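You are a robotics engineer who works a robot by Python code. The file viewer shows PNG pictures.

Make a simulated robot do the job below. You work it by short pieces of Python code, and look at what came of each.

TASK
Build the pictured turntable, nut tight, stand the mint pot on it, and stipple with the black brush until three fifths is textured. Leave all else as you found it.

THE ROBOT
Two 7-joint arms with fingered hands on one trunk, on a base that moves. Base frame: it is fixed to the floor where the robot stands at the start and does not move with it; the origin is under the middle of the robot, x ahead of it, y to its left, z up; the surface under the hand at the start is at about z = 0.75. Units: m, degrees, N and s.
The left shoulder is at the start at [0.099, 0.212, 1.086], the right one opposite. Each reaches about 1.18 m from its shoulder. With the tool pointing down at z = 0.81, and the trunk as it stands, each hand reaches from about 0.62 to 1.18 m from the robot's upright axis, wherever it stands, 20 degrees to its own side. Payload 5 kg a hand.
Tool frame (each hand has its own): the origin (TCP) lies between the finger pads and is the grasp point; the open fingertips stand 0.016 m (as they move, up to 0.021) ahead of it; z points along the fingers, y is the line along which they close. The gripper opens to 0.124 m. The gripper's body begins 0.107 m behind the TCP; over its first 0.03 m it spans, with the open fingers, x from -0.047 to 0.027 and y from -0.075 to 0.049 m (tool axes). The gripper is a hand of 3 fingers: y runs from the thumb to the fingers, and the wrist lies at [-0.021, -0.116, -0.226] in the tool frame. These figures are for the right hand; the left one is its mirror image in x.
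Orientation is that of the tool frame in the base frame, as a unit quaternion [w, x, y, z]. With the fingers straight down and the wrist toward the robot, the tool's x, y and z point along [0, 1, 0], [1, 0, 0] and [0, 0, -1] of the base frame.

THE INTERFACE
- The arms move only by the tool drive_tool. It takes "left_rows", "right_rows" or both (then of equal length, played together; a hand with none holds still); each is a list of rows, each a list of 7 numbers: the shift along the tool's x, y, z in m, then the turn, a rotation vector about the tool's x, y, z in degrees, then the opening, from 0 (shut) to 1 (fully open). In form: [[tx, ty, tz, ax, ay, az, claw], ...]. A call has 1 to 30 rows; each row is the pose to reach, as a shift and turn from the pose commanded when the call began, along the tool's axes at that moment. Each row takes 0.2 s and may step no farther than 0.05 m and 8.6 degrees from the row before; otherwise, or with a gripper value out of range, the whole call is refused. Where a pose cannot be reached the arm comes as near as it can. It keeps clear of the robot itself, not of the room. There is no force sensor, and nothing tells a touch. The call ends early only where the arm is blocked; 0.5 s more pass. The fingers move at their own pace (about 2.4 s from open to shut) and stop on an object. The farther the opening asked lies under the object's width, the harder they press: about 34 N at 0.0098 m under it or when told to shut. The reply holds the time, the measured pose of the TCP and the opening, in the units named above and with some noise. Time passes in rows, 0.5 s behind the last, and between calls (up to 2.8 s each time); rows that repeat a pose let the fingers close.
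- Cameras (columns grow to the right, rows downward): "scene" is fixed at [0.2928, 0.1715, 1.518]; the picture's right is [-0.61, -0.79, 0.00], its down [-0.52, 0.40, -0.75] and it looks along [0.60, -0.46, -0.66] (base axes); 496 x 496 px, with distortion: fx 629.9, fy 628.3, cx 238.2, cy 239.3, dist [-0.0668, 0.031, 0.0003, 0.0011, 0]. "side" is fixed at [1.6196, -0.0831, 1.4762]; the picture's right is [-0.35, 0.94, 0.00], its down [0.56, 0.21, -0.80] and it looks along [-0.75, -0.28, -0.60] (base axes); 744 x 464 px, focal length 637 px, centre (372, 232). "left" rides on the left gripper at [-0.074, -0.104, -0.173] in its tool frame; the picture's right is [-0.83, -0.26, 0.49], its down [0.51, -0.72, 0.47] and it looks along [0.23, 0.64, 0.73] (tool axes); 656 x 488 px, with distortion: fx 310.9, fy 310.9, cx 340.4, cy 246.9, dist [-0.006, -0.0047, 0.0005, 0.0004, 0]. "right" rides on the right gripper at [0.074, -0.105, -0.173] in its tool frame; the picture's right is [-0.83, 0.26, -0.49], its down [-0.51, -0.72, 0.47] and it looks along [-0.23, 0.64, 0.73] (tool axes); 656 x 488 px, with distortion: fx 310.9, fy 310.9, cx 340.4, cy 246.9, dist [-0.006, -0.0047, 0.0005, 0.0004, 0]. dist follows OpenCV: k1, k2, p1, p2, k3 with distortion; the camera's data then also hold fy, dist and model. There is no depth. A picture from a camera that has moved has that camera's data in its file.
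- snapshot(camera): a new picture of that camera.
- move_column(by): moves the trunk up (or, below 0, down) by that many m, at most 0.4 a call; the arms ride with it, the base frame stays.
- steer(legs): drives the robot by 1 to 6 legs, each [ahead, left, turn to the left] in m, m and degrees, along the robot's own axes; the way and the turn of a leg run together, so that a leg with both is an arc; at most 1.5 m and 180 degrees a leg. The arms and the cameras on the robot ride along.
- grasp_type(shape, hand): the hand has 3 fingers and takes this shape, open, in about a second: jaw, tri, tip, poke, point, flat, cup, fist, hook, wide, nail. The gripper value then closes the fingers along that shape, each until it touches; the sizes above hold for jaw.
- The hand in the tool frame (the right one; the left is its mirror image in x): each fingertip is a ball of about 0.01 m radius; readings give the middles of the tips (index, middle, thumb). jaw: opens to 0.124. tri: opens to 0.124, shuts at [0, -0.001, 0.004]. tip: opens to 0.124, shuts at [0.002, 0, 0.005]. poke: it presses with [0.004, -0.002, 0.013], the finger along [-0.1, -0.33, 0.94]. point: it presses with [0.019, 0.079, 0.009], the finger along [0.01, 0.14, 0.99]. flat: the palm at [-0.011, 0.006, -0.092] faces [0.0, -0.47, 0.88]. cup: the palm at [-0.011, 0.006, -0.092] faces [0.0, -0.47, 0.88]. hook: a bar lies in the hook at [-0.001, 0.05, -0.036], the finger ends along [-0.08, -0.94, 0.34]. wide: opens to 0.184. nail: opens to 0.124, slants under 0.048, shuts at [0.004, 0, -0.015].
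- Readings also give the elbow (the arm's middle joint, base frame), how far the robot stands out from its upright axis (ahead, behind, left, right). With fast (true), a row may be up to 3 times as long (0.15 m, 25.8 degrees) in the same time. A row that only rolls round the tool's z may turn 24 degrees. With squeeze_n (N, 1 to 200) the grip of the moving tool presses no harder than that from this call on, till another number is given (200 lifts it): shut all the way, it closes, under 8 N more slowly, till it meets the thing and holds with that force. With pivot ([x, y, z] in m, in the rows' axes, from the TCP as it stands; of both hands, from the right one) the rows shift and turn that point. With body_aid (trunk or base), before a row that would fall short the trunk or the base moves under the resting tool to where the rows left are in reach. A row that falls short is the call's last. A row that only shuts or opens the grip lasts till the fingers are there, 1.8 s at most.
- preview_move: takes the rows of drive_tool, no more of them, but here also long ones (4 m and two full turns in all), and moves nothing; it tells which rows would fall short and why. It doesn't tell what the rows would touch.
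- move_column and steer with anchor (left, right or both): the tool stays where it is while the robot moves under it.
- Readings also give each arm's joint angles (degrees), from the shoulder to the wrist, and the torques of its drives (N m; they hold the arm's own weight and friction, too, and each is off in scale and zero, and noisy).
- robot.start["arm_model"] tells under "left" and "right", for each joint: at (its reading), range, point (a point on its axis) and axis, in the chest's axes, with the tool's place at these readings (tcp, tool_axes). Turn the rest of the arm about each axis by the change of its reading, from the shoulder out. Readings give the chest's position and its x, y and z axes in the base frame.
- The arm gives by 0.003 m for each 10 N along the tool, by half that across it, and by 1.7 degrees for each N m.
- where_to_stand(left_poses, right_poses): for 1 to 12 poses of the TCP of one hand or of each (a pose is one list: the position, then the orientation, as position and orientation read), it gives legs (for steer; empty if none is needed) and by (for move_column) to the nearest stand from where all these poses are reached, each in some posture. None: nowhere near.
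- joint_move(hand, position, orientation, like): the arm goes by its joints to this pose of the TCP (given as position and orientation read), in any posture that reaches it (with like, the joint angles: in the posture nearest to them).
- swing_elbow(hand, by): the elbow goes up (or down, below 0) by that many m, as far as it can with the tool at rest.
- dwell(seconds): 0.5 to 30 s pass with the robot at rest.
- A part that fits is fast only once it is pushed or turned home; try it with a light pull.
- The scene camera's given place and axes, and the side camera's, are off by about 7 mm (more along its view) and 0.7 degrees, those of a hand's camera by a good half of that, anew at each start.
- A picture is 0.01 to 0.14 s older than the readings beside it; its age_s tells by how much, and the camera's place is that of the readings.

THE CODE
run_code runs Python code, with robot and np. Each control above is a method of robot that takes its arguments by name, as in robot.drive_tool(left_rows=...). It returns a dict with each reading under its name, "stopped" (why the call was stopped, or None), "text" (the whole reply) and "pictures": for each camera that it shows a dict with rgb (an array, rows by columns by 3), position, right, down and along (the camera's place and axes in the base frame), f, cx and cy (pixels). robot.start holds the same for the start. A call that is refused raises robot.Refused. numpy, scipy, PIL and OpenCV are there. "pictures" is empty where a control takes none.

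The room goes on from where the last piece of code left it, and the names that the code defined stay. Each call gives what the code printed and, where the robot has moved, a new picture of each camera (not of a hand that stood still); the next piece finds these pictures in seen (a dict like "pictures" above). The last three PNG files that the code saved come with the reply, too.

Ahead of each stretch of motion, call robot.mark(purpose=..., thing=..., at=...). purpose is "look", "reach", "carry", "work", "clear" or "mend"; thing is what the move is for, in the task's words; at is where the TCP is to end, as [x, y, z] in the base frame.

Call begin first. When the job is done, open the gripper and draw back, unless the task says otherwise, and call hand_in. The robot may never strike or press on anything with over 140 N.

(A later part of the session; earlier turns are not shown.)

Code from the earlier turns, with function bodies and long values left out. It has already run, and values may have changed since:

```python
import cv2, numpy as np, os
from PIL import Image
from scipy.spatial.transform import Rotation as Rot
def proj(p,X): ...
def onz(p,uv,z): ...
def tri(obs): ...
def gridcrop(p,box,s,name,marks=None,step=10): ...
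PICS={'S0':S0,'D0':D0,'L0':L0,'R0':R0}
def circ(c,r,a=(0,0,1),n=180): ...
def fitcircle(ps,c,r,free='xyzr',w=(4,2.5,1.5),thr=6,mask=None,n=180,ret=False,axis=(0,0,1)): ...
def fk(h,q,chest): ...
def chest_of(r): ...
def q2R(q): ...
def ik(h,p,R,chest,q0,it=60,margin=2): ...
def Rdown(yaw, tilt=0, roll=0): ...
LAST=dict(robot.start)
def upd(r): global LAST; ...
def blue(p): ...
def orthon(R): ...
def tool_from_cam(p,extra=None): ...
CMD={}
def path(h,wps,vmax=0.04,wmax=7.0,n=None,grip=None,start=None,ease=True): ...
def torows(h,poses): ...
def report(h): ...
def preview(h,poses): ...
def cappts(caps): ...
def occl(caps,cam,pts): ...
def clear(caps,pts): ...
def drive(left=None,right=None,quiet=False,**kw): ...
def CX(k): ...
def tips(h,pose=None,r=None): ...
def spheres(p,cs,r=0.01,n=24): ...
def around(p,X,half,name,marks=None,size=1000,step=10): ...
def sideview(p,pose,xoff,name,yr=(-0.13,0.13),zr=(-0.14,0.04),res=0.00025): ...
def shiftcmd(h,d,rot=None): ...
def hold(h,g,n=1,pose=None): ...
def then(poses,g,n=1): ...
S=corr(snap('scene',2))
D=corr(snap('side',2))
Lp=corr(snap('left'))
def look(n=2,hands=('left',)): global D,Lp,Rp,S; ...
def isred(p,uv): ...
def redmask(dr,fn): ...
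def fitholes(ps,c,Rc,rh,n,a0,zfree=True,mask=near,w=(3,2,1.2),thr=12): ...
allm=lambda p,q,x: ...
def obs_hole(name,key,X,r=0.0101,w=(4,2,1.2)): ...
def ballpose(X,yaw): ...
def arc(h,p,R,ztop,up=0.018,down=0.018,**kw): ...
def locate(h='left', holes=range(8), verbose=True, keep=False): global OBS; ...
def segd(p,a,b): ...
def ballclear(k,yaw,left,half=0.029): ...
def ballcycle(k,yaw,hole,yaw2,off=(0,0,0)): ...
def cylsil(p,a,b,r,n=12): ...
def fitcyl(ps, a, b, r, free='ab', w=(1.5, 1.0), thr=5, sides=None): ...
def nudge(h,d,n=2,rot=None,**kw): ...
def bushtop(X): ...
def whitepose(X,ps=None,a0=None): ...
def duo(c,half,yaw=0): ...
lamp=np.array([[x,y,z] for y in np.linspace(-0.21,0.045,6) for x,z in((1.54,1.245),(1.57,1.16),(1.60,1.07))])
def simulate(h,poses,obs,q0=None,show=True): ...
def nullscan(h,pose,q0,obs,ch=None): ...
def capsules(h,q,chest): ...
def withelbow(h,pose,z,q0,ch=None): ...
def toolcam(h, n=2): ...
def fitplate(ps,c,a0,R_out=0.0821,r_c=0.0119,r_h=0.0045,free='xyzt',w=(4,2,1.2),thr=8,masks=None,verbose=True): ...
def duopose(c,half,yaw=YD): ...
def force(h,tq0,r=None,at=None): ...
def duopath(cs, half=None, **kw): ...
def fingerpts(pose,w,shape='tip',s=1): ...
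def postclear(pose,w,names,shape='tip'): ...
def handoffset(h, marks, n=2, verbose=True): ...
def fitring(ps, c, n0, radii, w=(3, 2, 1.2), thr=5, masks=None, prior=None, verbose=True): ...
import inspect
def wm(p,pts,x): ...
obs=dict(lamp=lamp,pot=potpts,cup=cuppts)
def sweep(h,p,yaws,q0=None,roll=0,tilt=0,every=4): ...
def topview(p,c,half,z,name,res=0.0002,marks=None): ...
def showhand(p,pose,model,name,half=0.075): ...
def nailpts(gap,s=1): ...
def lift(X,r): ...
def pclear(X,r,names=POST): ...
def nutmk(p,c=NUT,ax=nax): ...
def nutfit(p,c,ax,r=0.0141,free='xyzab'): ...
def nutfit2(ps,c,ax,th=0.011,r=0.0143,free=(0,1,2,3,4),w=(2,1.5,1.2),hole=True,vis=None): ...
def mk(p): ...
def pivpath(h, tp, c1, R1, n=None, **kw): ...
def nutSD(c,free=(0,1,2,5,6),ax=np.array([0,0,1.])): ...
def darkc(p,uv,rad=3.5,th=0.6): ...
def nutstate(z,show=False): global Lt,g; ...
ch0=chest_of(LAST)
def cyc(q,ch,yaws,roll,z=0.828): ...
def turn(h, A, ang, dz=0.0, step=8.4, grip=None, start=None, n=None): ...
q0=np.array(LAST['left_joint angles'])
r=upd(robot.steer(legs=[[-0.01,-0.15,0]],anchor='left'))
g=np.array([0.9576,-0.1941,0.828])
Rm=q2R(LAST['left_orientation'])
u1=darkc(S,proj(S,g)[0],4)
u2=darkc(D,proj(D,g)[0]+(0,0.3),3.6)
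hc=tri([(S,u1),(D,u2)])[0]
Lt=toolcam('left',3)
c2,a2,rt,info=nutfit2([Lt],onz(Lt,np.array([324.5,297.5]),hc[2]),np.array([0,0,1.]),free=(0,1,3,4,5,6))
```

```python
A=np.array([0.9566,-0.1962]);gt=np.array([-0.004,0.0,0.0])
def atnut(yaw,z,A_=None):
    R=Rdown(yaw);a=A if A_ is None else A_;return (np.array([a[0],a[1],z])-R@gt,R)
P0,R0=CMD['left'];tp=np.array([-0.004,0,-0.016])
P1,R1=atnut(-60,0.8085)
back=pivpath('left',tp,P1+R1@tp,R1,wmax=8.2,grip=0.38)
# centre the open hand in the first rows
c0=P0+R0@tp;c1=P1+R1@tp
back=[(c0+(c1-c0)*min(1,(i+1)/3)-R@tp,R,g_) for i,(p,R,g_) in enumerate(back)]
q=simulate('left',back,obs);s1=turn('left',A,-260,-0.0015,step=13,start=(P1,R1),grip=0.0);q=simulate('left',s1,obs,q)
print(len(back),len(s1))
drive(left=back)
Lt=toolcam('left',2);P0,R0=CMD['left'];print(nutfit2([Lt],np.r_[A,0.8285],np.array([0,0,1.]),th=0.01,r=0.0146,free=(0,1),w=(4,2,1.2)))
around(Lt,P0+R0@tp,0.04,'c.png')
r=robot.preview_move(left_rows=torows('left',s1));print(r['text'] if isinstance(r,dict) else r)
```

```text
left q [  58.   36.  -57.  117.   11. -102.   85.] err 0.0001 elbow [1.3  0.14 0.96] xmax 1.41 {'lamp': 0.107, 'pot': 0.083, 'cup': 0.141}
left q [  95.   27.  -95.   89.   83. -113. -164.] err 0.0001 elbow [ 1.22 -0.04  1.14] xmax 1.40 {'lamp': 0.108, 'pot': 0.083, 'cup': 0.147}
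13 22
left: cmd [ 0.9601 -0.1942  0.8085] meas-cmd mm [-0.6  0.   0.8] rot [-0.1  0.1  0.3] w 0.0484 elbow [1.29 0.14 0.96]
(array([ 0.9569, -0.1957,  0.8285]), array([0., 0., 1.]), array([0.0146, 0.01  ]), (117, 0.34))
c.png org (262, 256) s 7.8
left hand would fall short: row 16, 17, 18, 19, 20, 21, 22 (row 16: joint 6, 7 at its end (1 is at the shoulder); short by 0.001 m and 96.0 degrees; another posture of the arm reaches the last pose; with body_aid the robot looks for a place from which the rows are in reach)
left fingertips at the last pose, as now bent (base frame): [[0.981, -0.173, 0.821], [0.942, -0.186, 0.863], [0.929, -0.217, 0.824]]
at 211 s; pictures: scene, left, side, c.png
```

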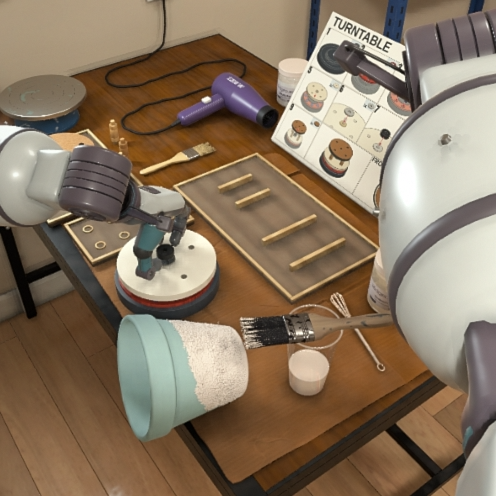

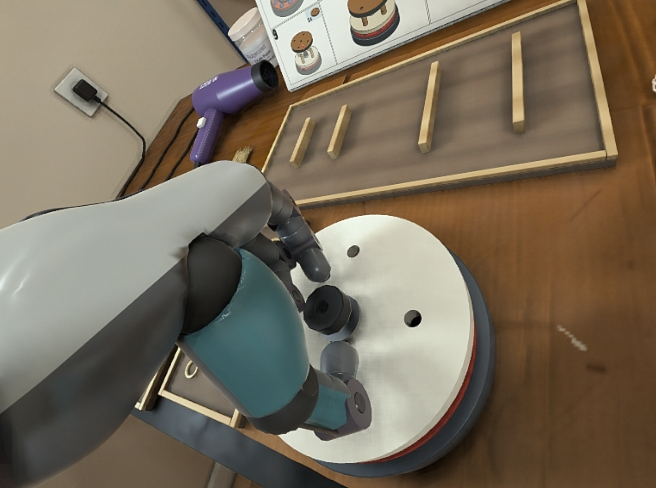

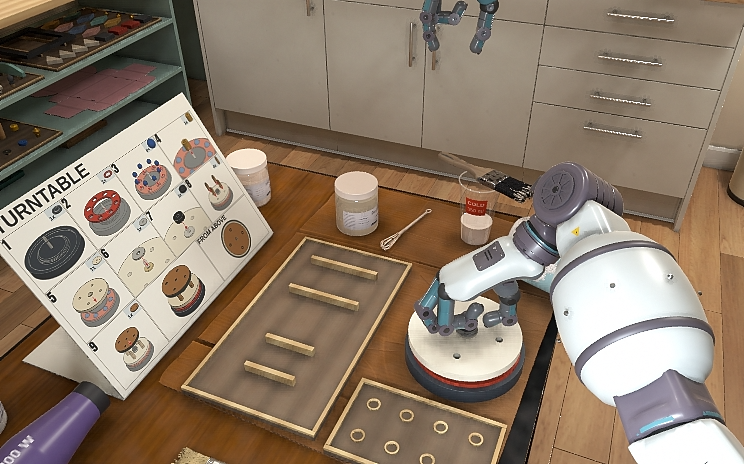

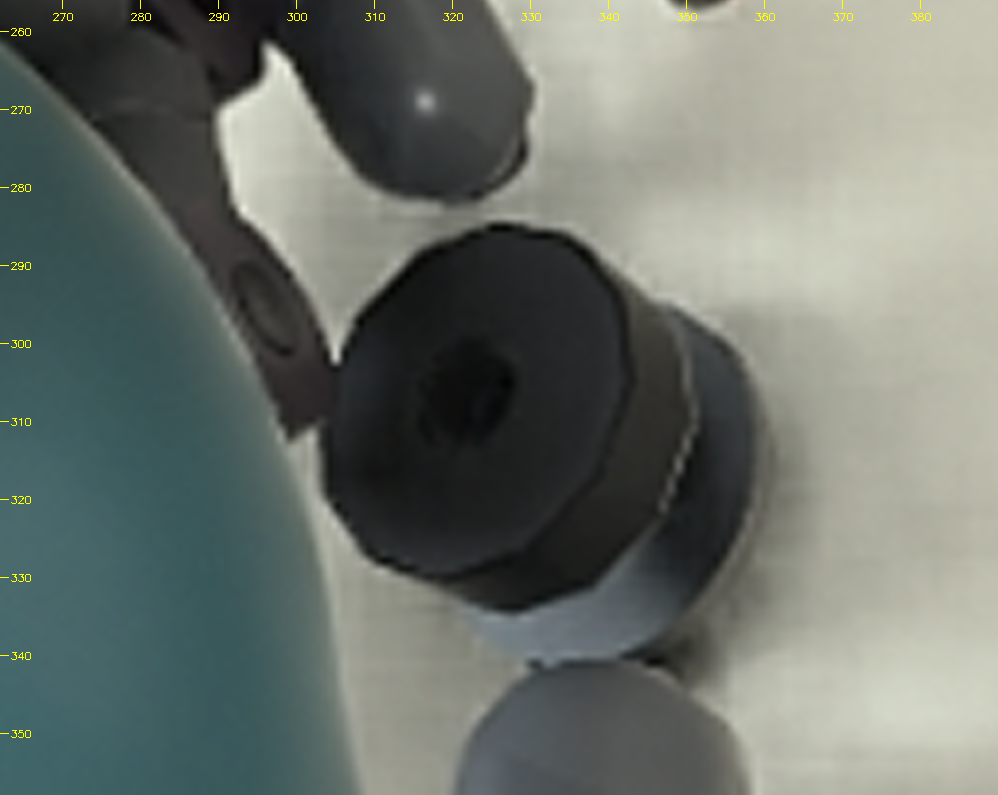

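```python
def torows(h,poses):
    p0,R0=CMD[h];out=[];prev=np.zeros(3)
    for p,R,g in poses:
        rv=np.degrees(Rot.from_matrix(R0.T@R).as_rotvec());n=np.linalg.norm(rv)
        if n>60:
            alt=rv*(1-360/n)
            if np.linalg.norm(alt-prev)<np.linalg.norm(rv-prev): rv=alt
        prev=rv;out.append([float(a) for a in np.r_[R0.T@(p-p0),rv,g]])
    return out
s1=hold('left',0.0,1)+turn('left',A,-260,-0.0015,step=12,grip=0.0)
r=robot.preview_move(left_rows=torows('left',s1));print(r['text'])
if 'short' not in r['text']:
    robot.mark(purpose="work",thing="black nut",at=list(map(float,s1[-1][0])))
    t0=LAST['t']
    drive(left=s1,squeeze_n=8);print(LAST['t']-t0,LAST['left_joint angles'],LAST['left_fingertips'])
    look(3,('left',));g=np.array([0.9576,-0.1941,0.8275])
    around(S,g,0.04,'a.png',mk(S));around(D,g,0.04,'b.png',mk(D));around(Lp,g,0.04,'c.png')
```

```text
every row is in reach
left fingertips at the last pose, as now bent (base frame): [[0.981, -0.173, 0.821], [0.942, -0.186, 0.863], [0.929, -0.217, 0.824]]
left: cmd [ 0.954  -0.1931  0.807 ] meas-cmd mm [-0.   0.8  0. ] rot [0.3 0.  0.6] w 0.0234 elbow [ 1.21 -0.06  1.21]
6.400000000000006 [104.7, 24.8, -109.0, 88.7, 93.2, -103.0, -163.6] [[-0.0047, 0.0205, -0.0138], [0.013, -0.0024, -0.0709], [-0.0028, -0.0234, -0.0167]]
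a.png org (140, 229) s 20.3
b.png org (438, 297) s 17.9
c.png org (258, 251) s 7.7
at 217 s; pictures: scene, left, side, a.png, b.png, c.png
```

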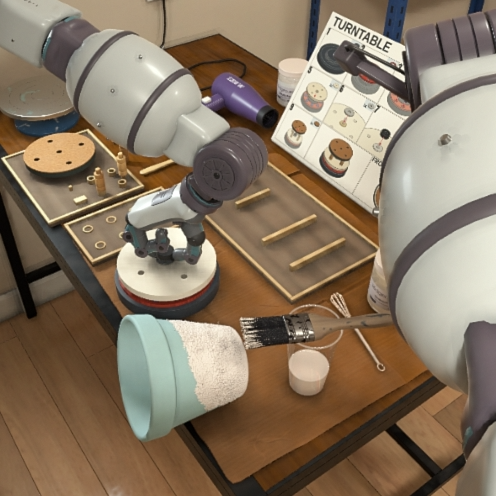

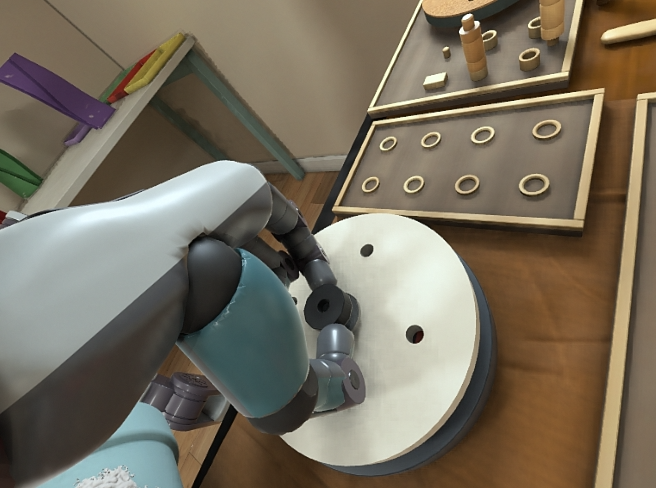

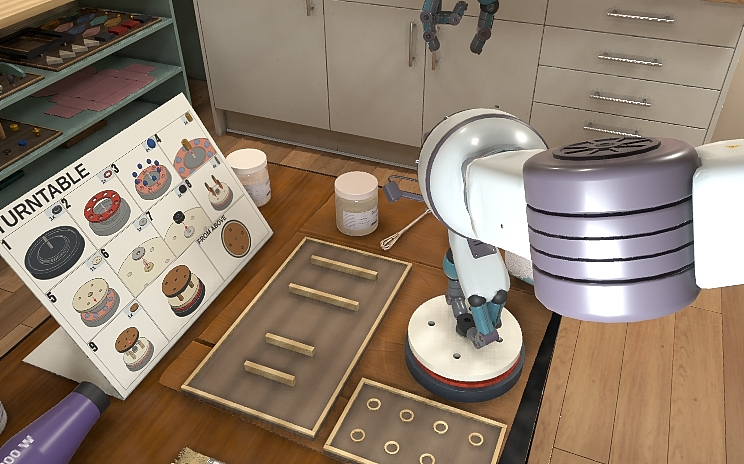

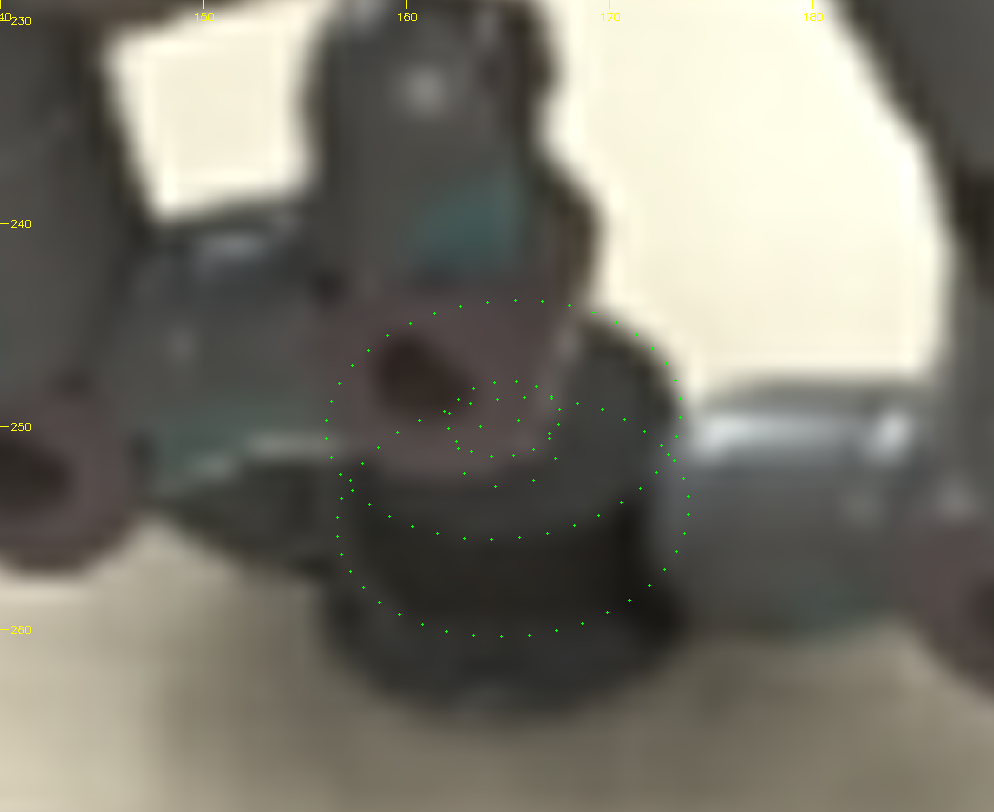

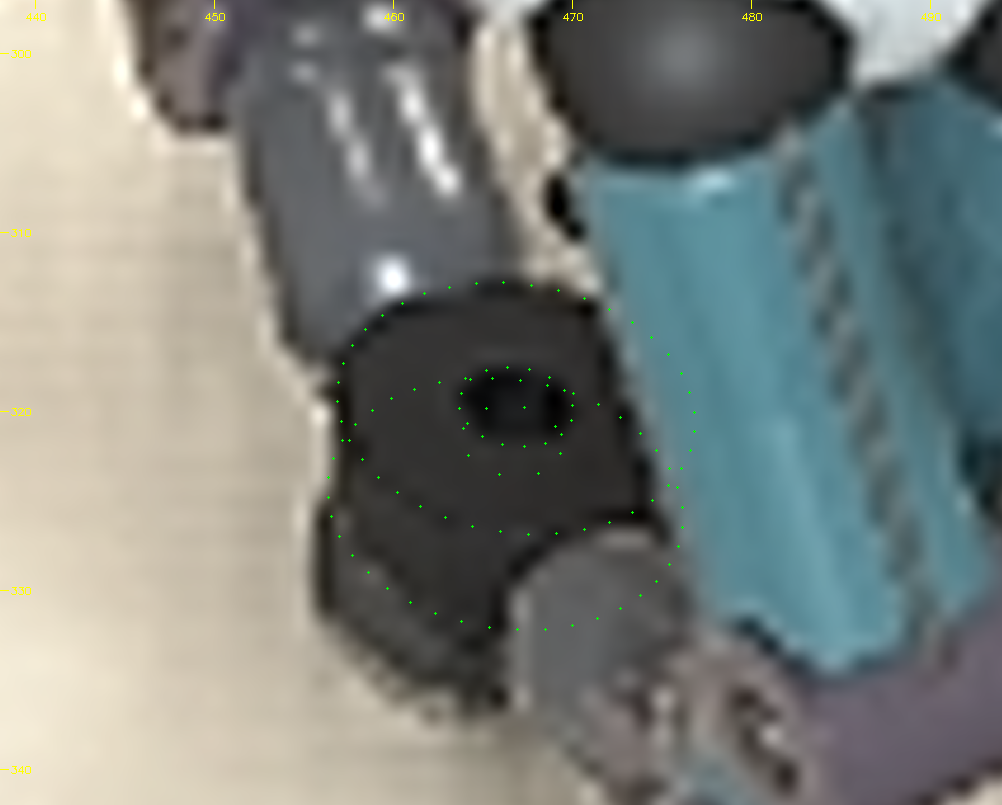

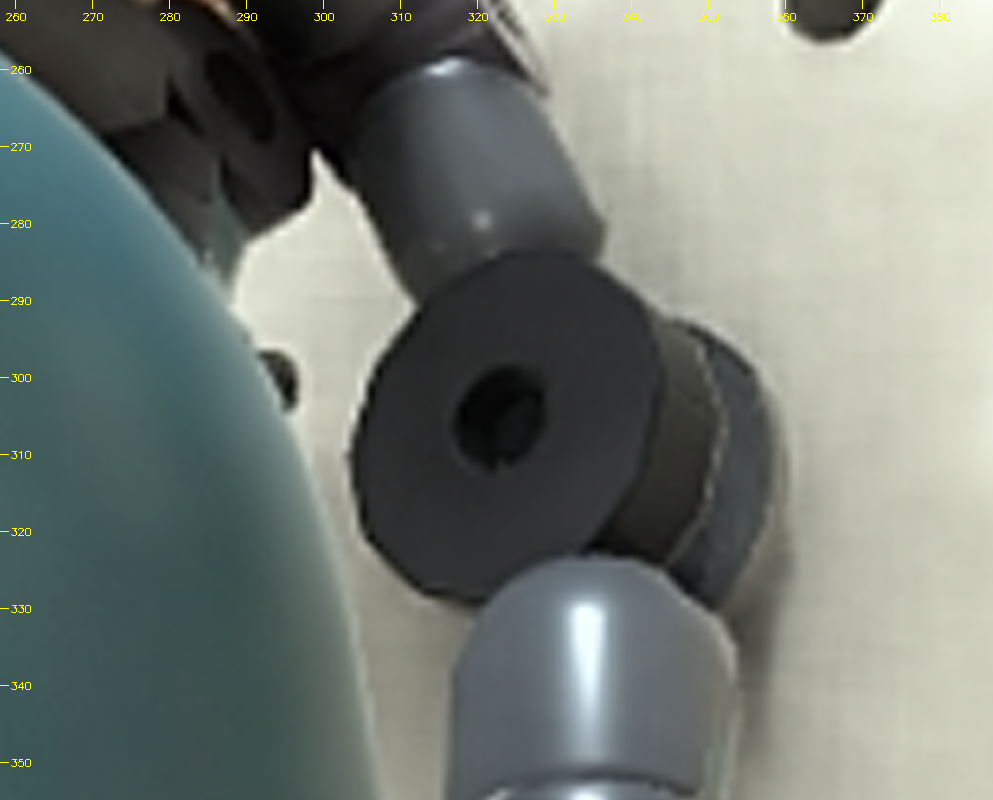

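```python
u2=darkc(D,proj(D,g)[0],3.6);print(u2,proj(D,(0.9578,-0.1939,0.8285)),proj(D,(0.9578,-0.1939,0.8275)))
b1=turn('left',A,260,0,step=17,grip=0.36);q=simulate('left',turn('left',A,260,0,step=4),obs)
st=b1[-1][:2];q=simulate('left',turn('left',A,-250,0,step=4,start=st),obs,q)
q=np.array(LAST['left_joint angles'])
for p,R,_ in turn('left',A,260,0,step=20):
    q,e=ik('left',p,R,chest_of(LAST),q);c=capsules('left',q,chest_of(LAST));print(q.round(),fk('left',q,chest_of(LAST))[2][3].round(2),round(clear(c,lamp),3))
print(lamp)
```

```text
[466.924 319.441] [[466.9602 319.3317]] [[466.9023 319.834 ]]
left q [ 81.  42. -86. 117.  26. -95. 105.] err 0.0001 elbow [1.34 0.06 1.09] xmax 1.41 {'lamp': 0.051, 'pot': 0.082, 'cup': 0.14}
left q [ 105.   25. -109.   86.   98. -101. -157.] err 0.0001 elbow [ 1.21 -0.06  1.21] xmax 1.41 {'lamp': 0.05, 'pot': 0.082, 'cup': 0.142}
[ 104.   25. -108.   87.   96. -103. -158.] [ 1.21 -0.06  1.2 ] 0.234
[ 102.   27. -104.   83.  103. -100. -145.] [ 1.22 -0.05  1.19] 0.225
[ 100.   29. -101.   81.  109.  -96. -132.] [ 1.24 -0.04  1.18] 0.21
[  99.   32.  -98.   81.  113.  -89. -119.] [ 1.27 -0.03  1.17] 0.188
[  97.   36.  -96.   83.  116.  -81. -106.] [ 1.3  -0.01  1.17] 0.16
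[ 96.  41. -95.  87. 116. -70. -92.] [1.33 0.01 1.17] 0.132
[ 96.  45. -96.  92. 114. -58. -76.] [1.36 0.04 1.17] 0.103
[ 97.  49. -98.  98. 107. -45. -55.] [1.38 0.06 1.18] 0.077
[ 100.   52. -104.  104.   92.  -34.  -26.] [1.4  0.07 1.2 ] 0.057
[ 100.   53. -105.  110.   64.  -33.   13.] [1.41 0.08 1.2 ] 0.051
[ 93.  54. -98. 115.  42. -43.  44.] [1.41 0.09 1.17] 0.063
[ 88.  52. -93. 118.  31. -58.  66.] [1.4  0.09 1.15] 0.083
[ 85.  49. -90. 119.  26. -73.  84.] [1.38 0.08 1.12] 0.103
[ 83.  44. -88. 118.  25. -89.  99.] [1.35 0.07 1.1 ] 0.133
[ 82.  42. -86. 117.  26. -95. 105.] [1.34 0.06 1.09] 0.15
[[ 1.54  -0.21   1.245]
 [ 1.57  -0.21   1.16 ]
 [ 1.6   -0.21   1.07 ]
 [ 1.54  -0.159  1.245]
 [ 1.57  -0.159  1.16 ]
 [ 1.6   -0.159  1.07 ]
 [ 1.54  -0.108  1.245]
 [ 1.57  -0.108  1.16 ]
 [ 1.6   -0.108  1.07 ]
 [ 1.54  -0.057  1.245]
 [ 1.57  -0.057  1.16 ]
 [ 1.6   -0.057  1.07 ]
 [ 1.54  -0.006  1.245]
 [ 1.57  -0.006  1.16 ]
 [ 1.6   -0.006  1.07 ]
 [ 1.54   0.045  1.245]
 [ 1.57   0.045  1.16 ]
 [ 1.6    0.045  1.07 ]]
at 217 s; pictures: none, as the robot has not moved
```

```python
def yawof(R): return np.degrees(np.arctan2(R[1,1],R[0,1]))
YAW=-320.0
def nutz(z0):
    # top face against the washer, from the hand camera
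    Lt=toolcam('left',2);P0,R0=CMD['left']
    c,a,rt,info=nutfit2([Lt],np.r_[A,z0],np.array([0,0,1.]),th=0.01,r=0.0146,free=(0,1,2),w=(3,2,1.2))
    return c,info,Lt
def cycle(y0=-50,y1=-310,dz=-0.0009,sq=8,zmin=0.8025):
    global YAW
    b=hold('left',0.36,1)+turn('left',A,y0-YAW,0,step=17,grip=0.36);st=b[-1][:2]
    dz=max(dz,zmin-st[0][2])
    s=hold('left',0.0,1,st)+turn('left',A,y1-y0,dz,step=13,grip=0.0,start=st)
    q=np.array(LAST['left_joint angles']);ch=chest_of(LAST);m=9
    for p,R,_ in b+s: q,e=ik('left',p,R,ch,q);m=min(m,clear(capsules('left',q,ch),lamp))
    assert m>0.035,m
    drive(left=b,quiet=True);YAW=y0;e0=LAST['left_elbow']
    look(2,());c,info,Lt=nutz(ZN[-1])
    try: top=nutfit2([S,D],np.array([0.9577,-0.194,ZN[-1]-0.0005]),np.array([0,0,1.]),th=0.01,r=0.0143,free=(2,),w=(1.5,1.0))[0][2]
    except Exception: top=np.nan
    PICS['nutS%d'%len(ZN)]=S;PICS['nutL%d'%len(ZN)]=Lt
    print('lamp %.3f'%m,'elbow',e0,'hand-cam nut',c.round(4),info,'fixed z %.4f'%top,'tcp z %.4f'%CMD['left'][0][2]);ZN.append(top)
    drive(left=s,squeeze_n=sq);YAW=y1
ZN=[0.8277]
for k in range(2): cycle()
look(2,('left',));around(Lp,np.r_[A,0.825],0.04,'c.png')
```

```text
lamp 0.050 elbow [1.3212, 0.0563, 1.065] hand-cam nut [ 0.9557 -0.1965  0.8299] (115, 0.29) fixed z 0.8278 tcp z 0.8070
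left: cmd [ 0.9535 -0.1936  0.8061] meas-cmd mm [ 0.9  0.4 -1.4] rot [0.2 0.3 0.4] w 0.0233 elbow [ 1.21 -0.06  1.21]
lamp 0.048 elbow [1.319, 0.0493, 1.078] hand-cam nut [ 0.9565 -0.1973  0.828 ] (114, 0.22) fixed z 0.8283 tcp z 0.8061
left: cmd [ 0.9535 -0.1936  0.8052] meas-cmd mm [-1.6 -0.6 -0.5] rot [0.  0.  0.1] w 0.0249 elbow [ 1.21 -0.06  1.22]
c.png org (258, 253) s 7.7
at 240 s; pictures: scene, left, side, c.png
```

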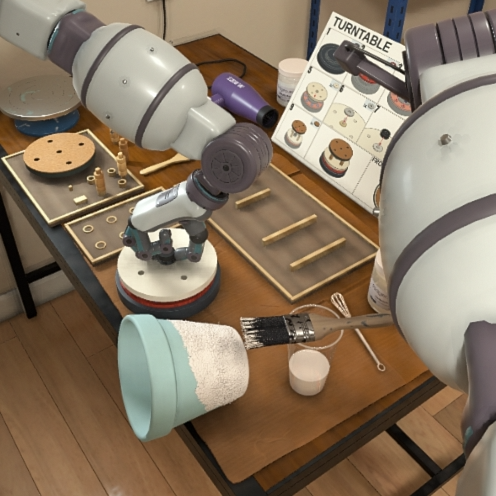

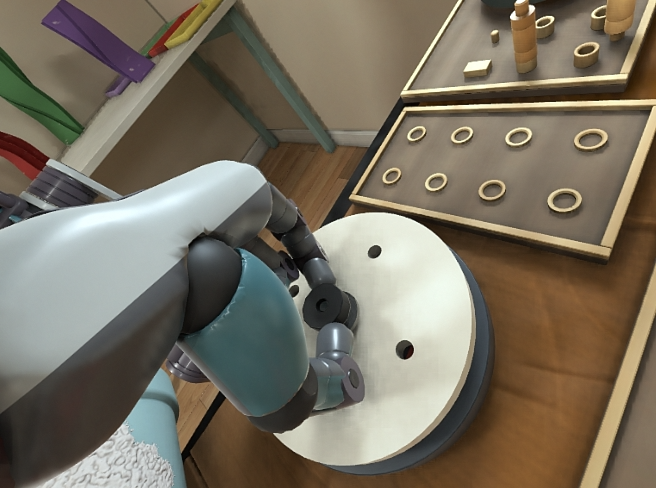

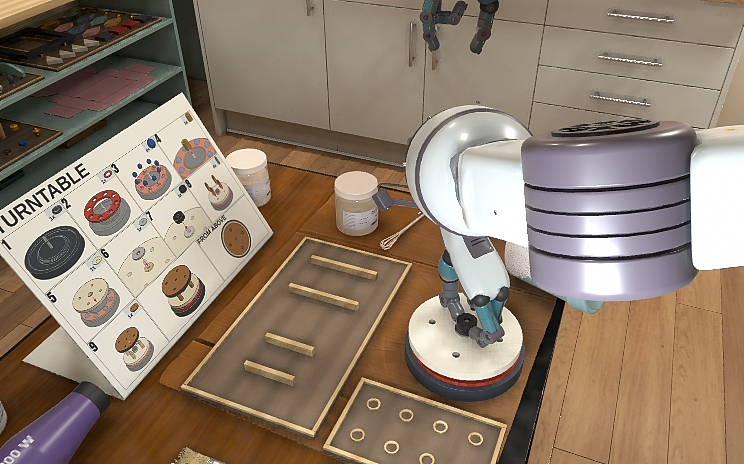

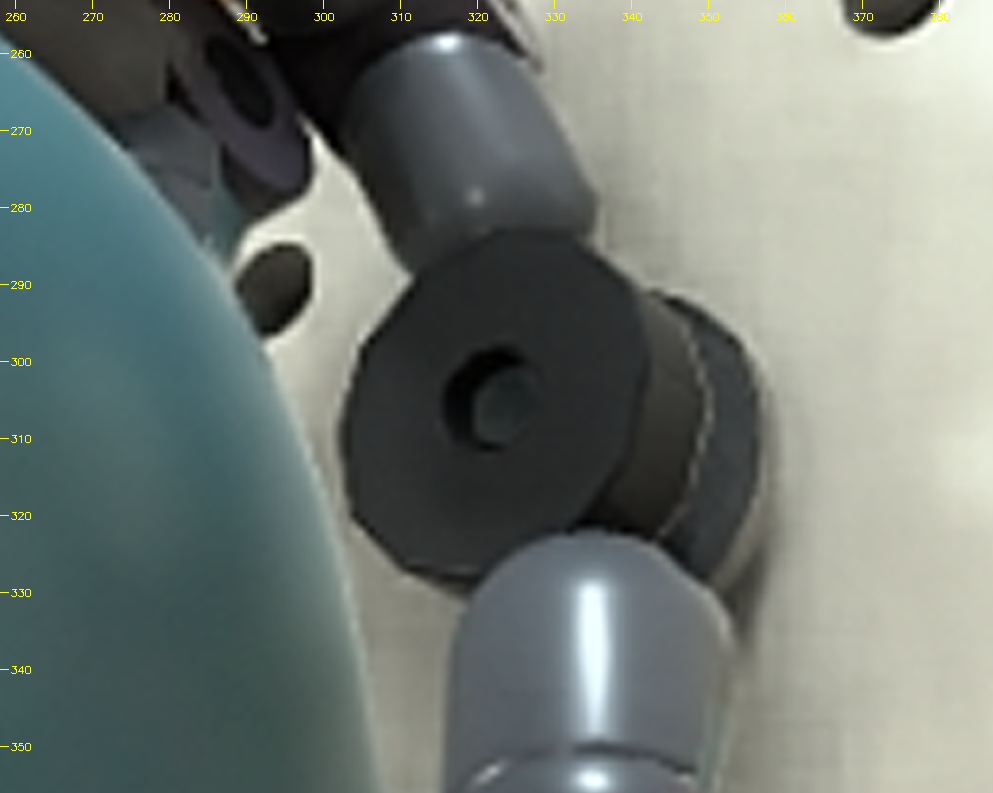

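```python
look(4,('left',));g=np.array([0.9577,-0.194,0.826])
print(fitcircle([S,D],(0.9576,-0.1941,0.7767),0.088,'xy',w=(2,1.5,1.2)))
xpl,_=fitplate([S,D],(0.9585,-0.1954,0.8047),0,r_c=0,r_h=0.0053,free='xyzt')
def mk2(p): return np.vstack([proj(p,circ(g,0.0145,(0,0,1),n=40)),proj(p,circ(g-(0,0,0.01),0.0145,(0,0,1),n=40)),proj(p,circ(g,0.0045,(0,0,1),n=16)),proj(p,circ((*g[:2],0.808),0.0157,(0,0,1),n=40))])
around(S,g-(0,0,0.008),0.03,'a.png',mk2(S));around(D,g-(0,0,0.008),0.03,'b.png',mk2(D));around(PICS['nutS2'],g-(0,0,0.008),0.03,'c.png',mk2(S))
```

```text
(array([ 0.9555, -0.1948,  0.7767,  0.088 ]), (219, 0.24))
plate [ 0.9561 -0.1956  0.8047] ang [-0.64  0.    0.  ] 201 med 0.15
a.png org (146, 239) s 27.3
b.png org (445, 307) s 24.0
c.png org (146, 239) s 27.3
at 240 s; pictures: a.png, b.png, c.png
```

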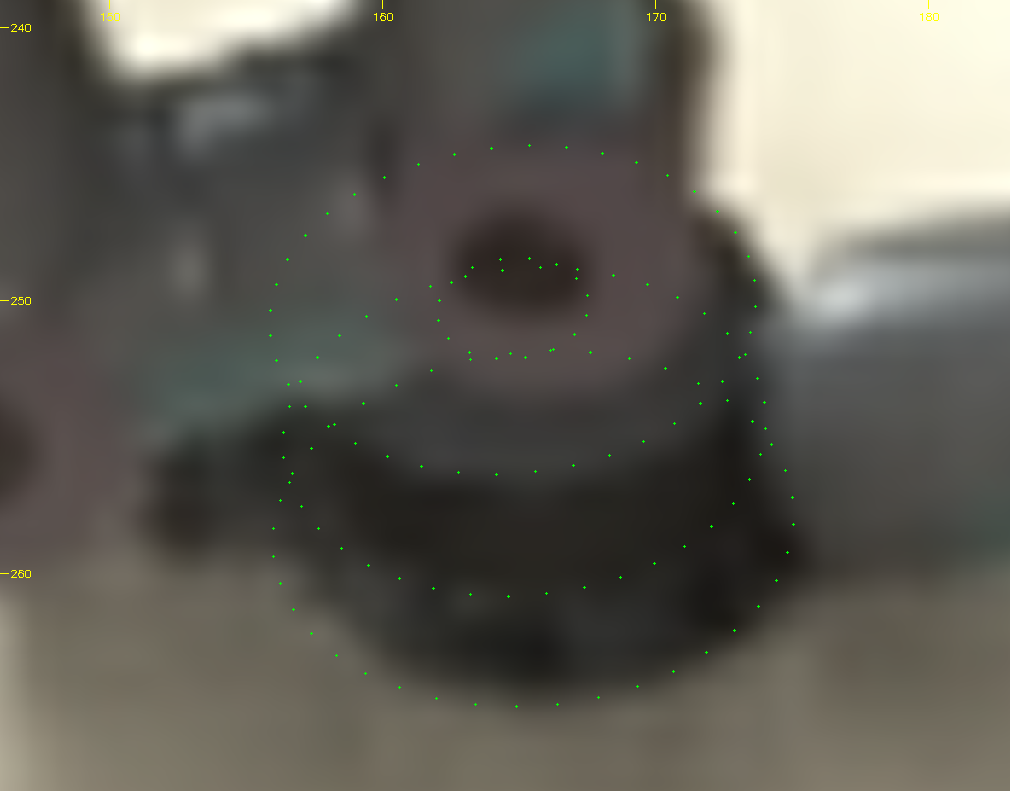

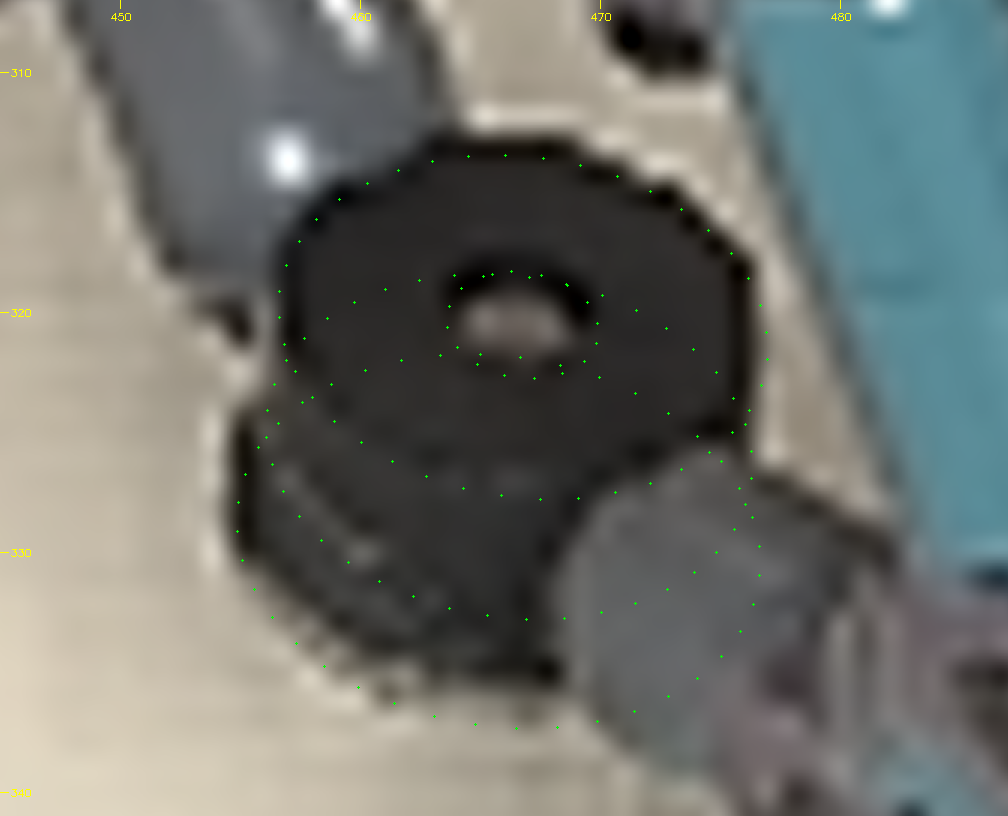

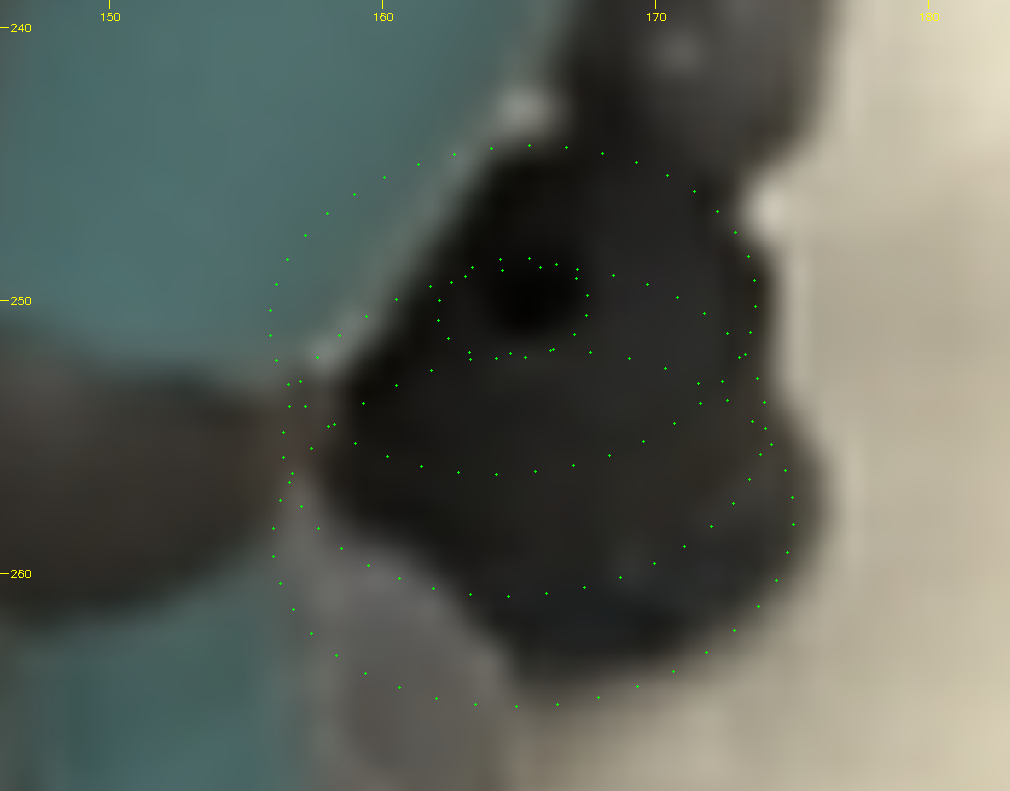

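```python
ZN=[0.826]
def cycle(y0=-50,y1=-310,dz=-0.0009,sq=8,zmin=0.8027):
    global YAW
    b=hold('left',0.36,1)+turn('left',A,y0-YAW,0,step=17,grip=0.36);st=b[-1][:2]
    dz=max(dz,zmin-st[0][2])
    s=hold('left',0.0,1,st)+turn('left',A,y1-y0,dz,step=13,grip=0.0,start=st)
    q=np.array(LAST['left_joint angles']);ch=chest_of(LAST);m=9
    for p,R,_ in b+s: q,e=ik('left',p,R,ch,q);m=min(m,clear(capsules('left',q,ch),lamp))
    assert m>0.035,m
    drive(left=b,quiet=True);YAW=y0
    drive(left=s,squeeze_n=sq);YAW=y1
    look(3,('left',));bc=fitcircle([S,D],(*BASE,0.7767),0.088,'xy',w=(2,1.5,1.2))[0];BASE[:]=bc[:2]
    def far(p,pts,x): return (pts[:,0]<x[0]-0.007)&(pts[:,1]>x[1]-0.004)
    x,info=fitcircle([D],(*BASE,ZN[-1]-0.0009),0.0143,'z',w=(1.5,1.0),mask=far);ZN.append(x[2])
    print('lamp %.3f'%m,'base',BASE.round(4),'nut top %.4f'%x[2],info,'tq7',LAST['left_joint torques'][4:]);PICS['nutL%d'%len(ZN)]=Lp;PICS['nutD%d'%len(ZN)]=D
    assert np.hypot(*(BASE-A))<0.006
BASE=np.array([0.9555,-0.1948])
for k in range(4): cycle()
g=np.array([*BASE,ZN[-1]]);around(D,g-(0,0,0.008),0.03,'b.png',mk2(D));around(Lp,g,0.04,'c.png')
```

```text
left: cmd [ 0.9535 -0.1936  0.8043] meas-cmd mm [-1.7 -0.4 -0.9] rot [-0.1  0.1  0.1] w 0.0238 elbow [ 1.21 -0.06  1.21]
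lamp 0.048 base [ 0.9563 -0.1946] nut top 0.8248 (39, 0.05) tq7 [-0.09, -1.04, -0.31]
left: cmd [ 0.9535 -0.1936  0.8034] meas-cmd mm [-0.1 -0.2  0.4] rot [0.1 0.1 0.5] w 0.0236 elbow [ 1.2  -0.06  1.22]
lamp 0.049 base [ 0.9571 -0.196 ] nut top 0.8237 (39, 0.06) tq7 [0.62, -1.04, -0.37]
left: cmd [ 0.9535 -0.1936  0.8027] meas-cmd mm [-1.2 -1.2  1.7] rot [0.5 0.3 0. ] w 0.0146 elbow [ 1.2  -0.06  1.22]
lamp 0.049 base [ 0.9563 -0.1945] nut top 0.8209 (27, 0.19) tq7 [1.9, -1.43, -0.57]
left: cmd [ 0.9535 -0.1936  0.8027] meas-cmd mm [-0.6  1.6  0. ] rot [0.1 0.2 0.1] w 0.0 elbow [ 1.21 -0.06  1.21]
lamp 0.049 base [ 0.9575 -0.1963] nut top 0.8224 (17, 0.25) tq7 [0.32, -1.42, -0.42]
b.png org (443, 309) s 24.1
c.png org (261, 252) s 7.7
at 287 s; pictures: scene, left, side, b.png, c.png
```

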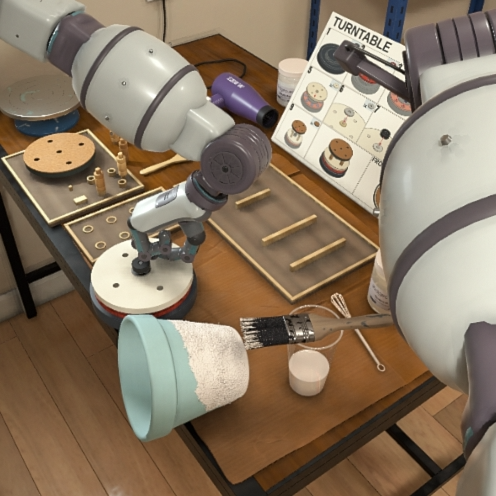

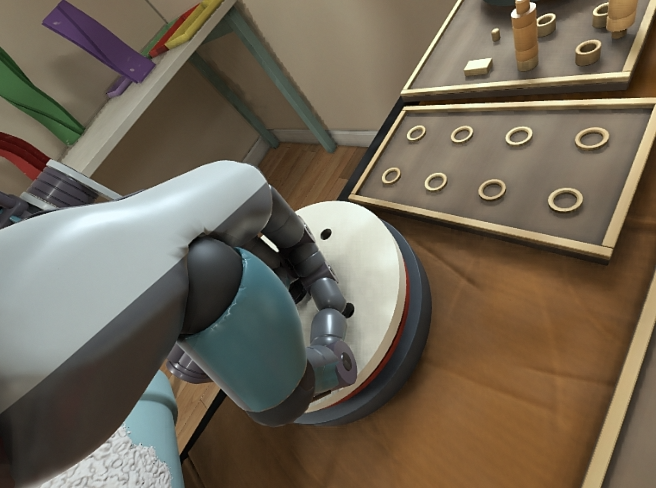

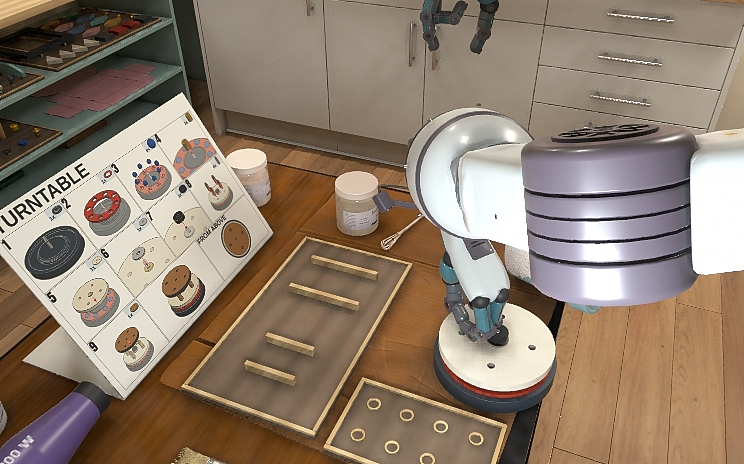

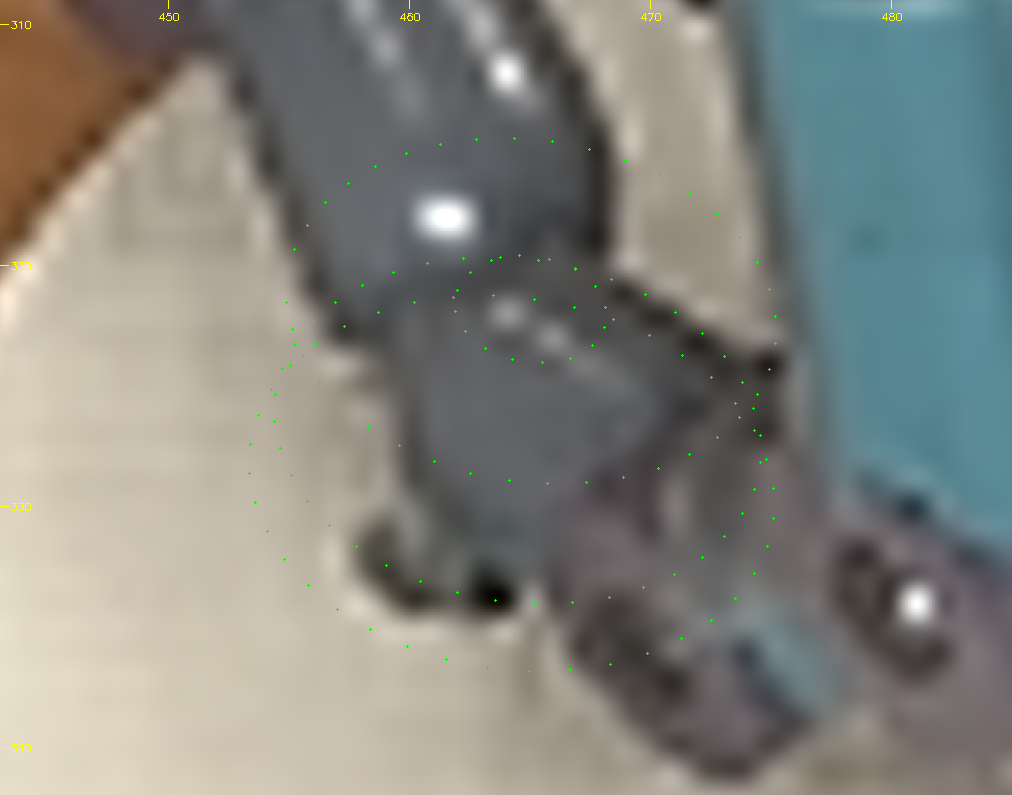

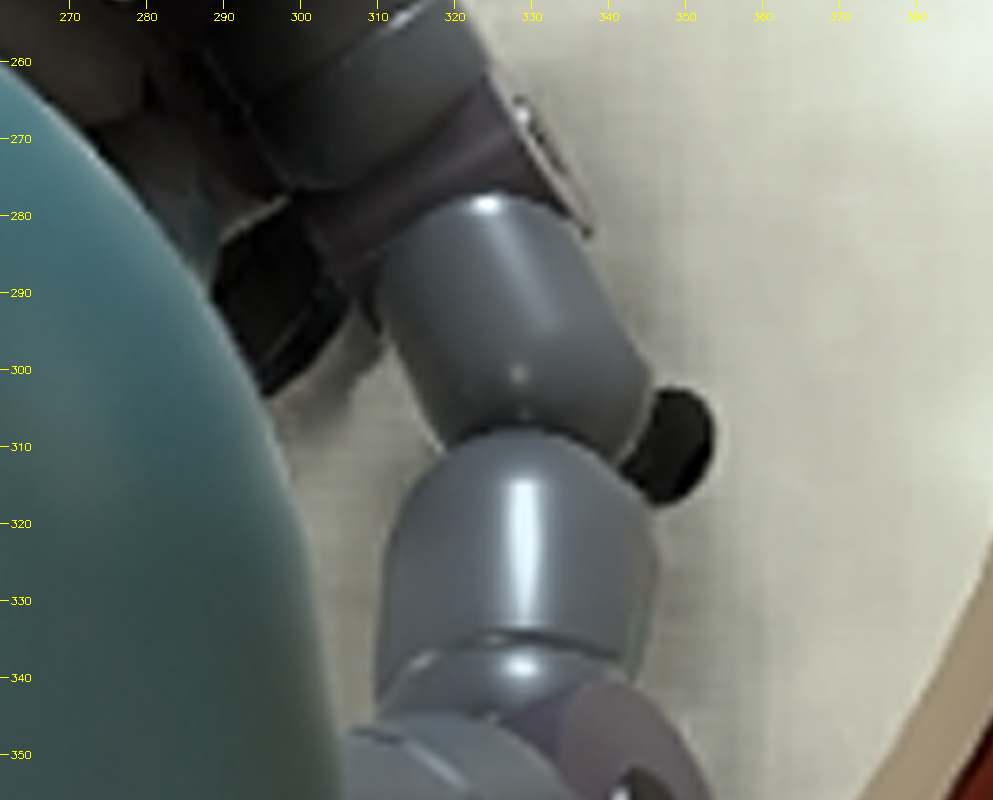

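```python
ims=[gridcrop(PICS['nutL%d'%k],(260,240,400,370),3.5,'x.png',step=0) for k in(2,3,4,5)]
Image.fromarray(np.vstack([np.hstack(ims[:2]),np.hstack(ims[2:])])).save('a.png')
ims=[gridcrop(PICS['nutD%d'%k],(390,270,570,430),2.8,'x.png',step=0) for k in(2,3,4,5)]
Image.fromarray(np.vstack([np.hstack(ims[:2]),np.hstack(ims[2:])])).save('b.png')
c=tri([(S,np.array([141.,265])),(D,np.array([499.,334]))]);print(c)
bc=fitcircle([S,D],(*c[0][:2],0.7767),0.088,'xy',w=(6,3,2,1.2));print(bc)
g=np.array([*bc[0][:2],0.823]);around(S,g,0.12,'c.png',np.vstack([mk2(S),proj(S,circ(bc[0][:3],0.088))]))
```

```text
(array([ 0.9589, -0.1475,  0.8175]), [array([-0.8,  0.4]), array([-0.9, -0.5])])
(array([ 0.9492, -0.1437,  0.7767,  0.088 ]), (113, 0.38))
c.png org (65, 206) s 6.6
at 287 s; pictures: x.png, b.png, c.png
```

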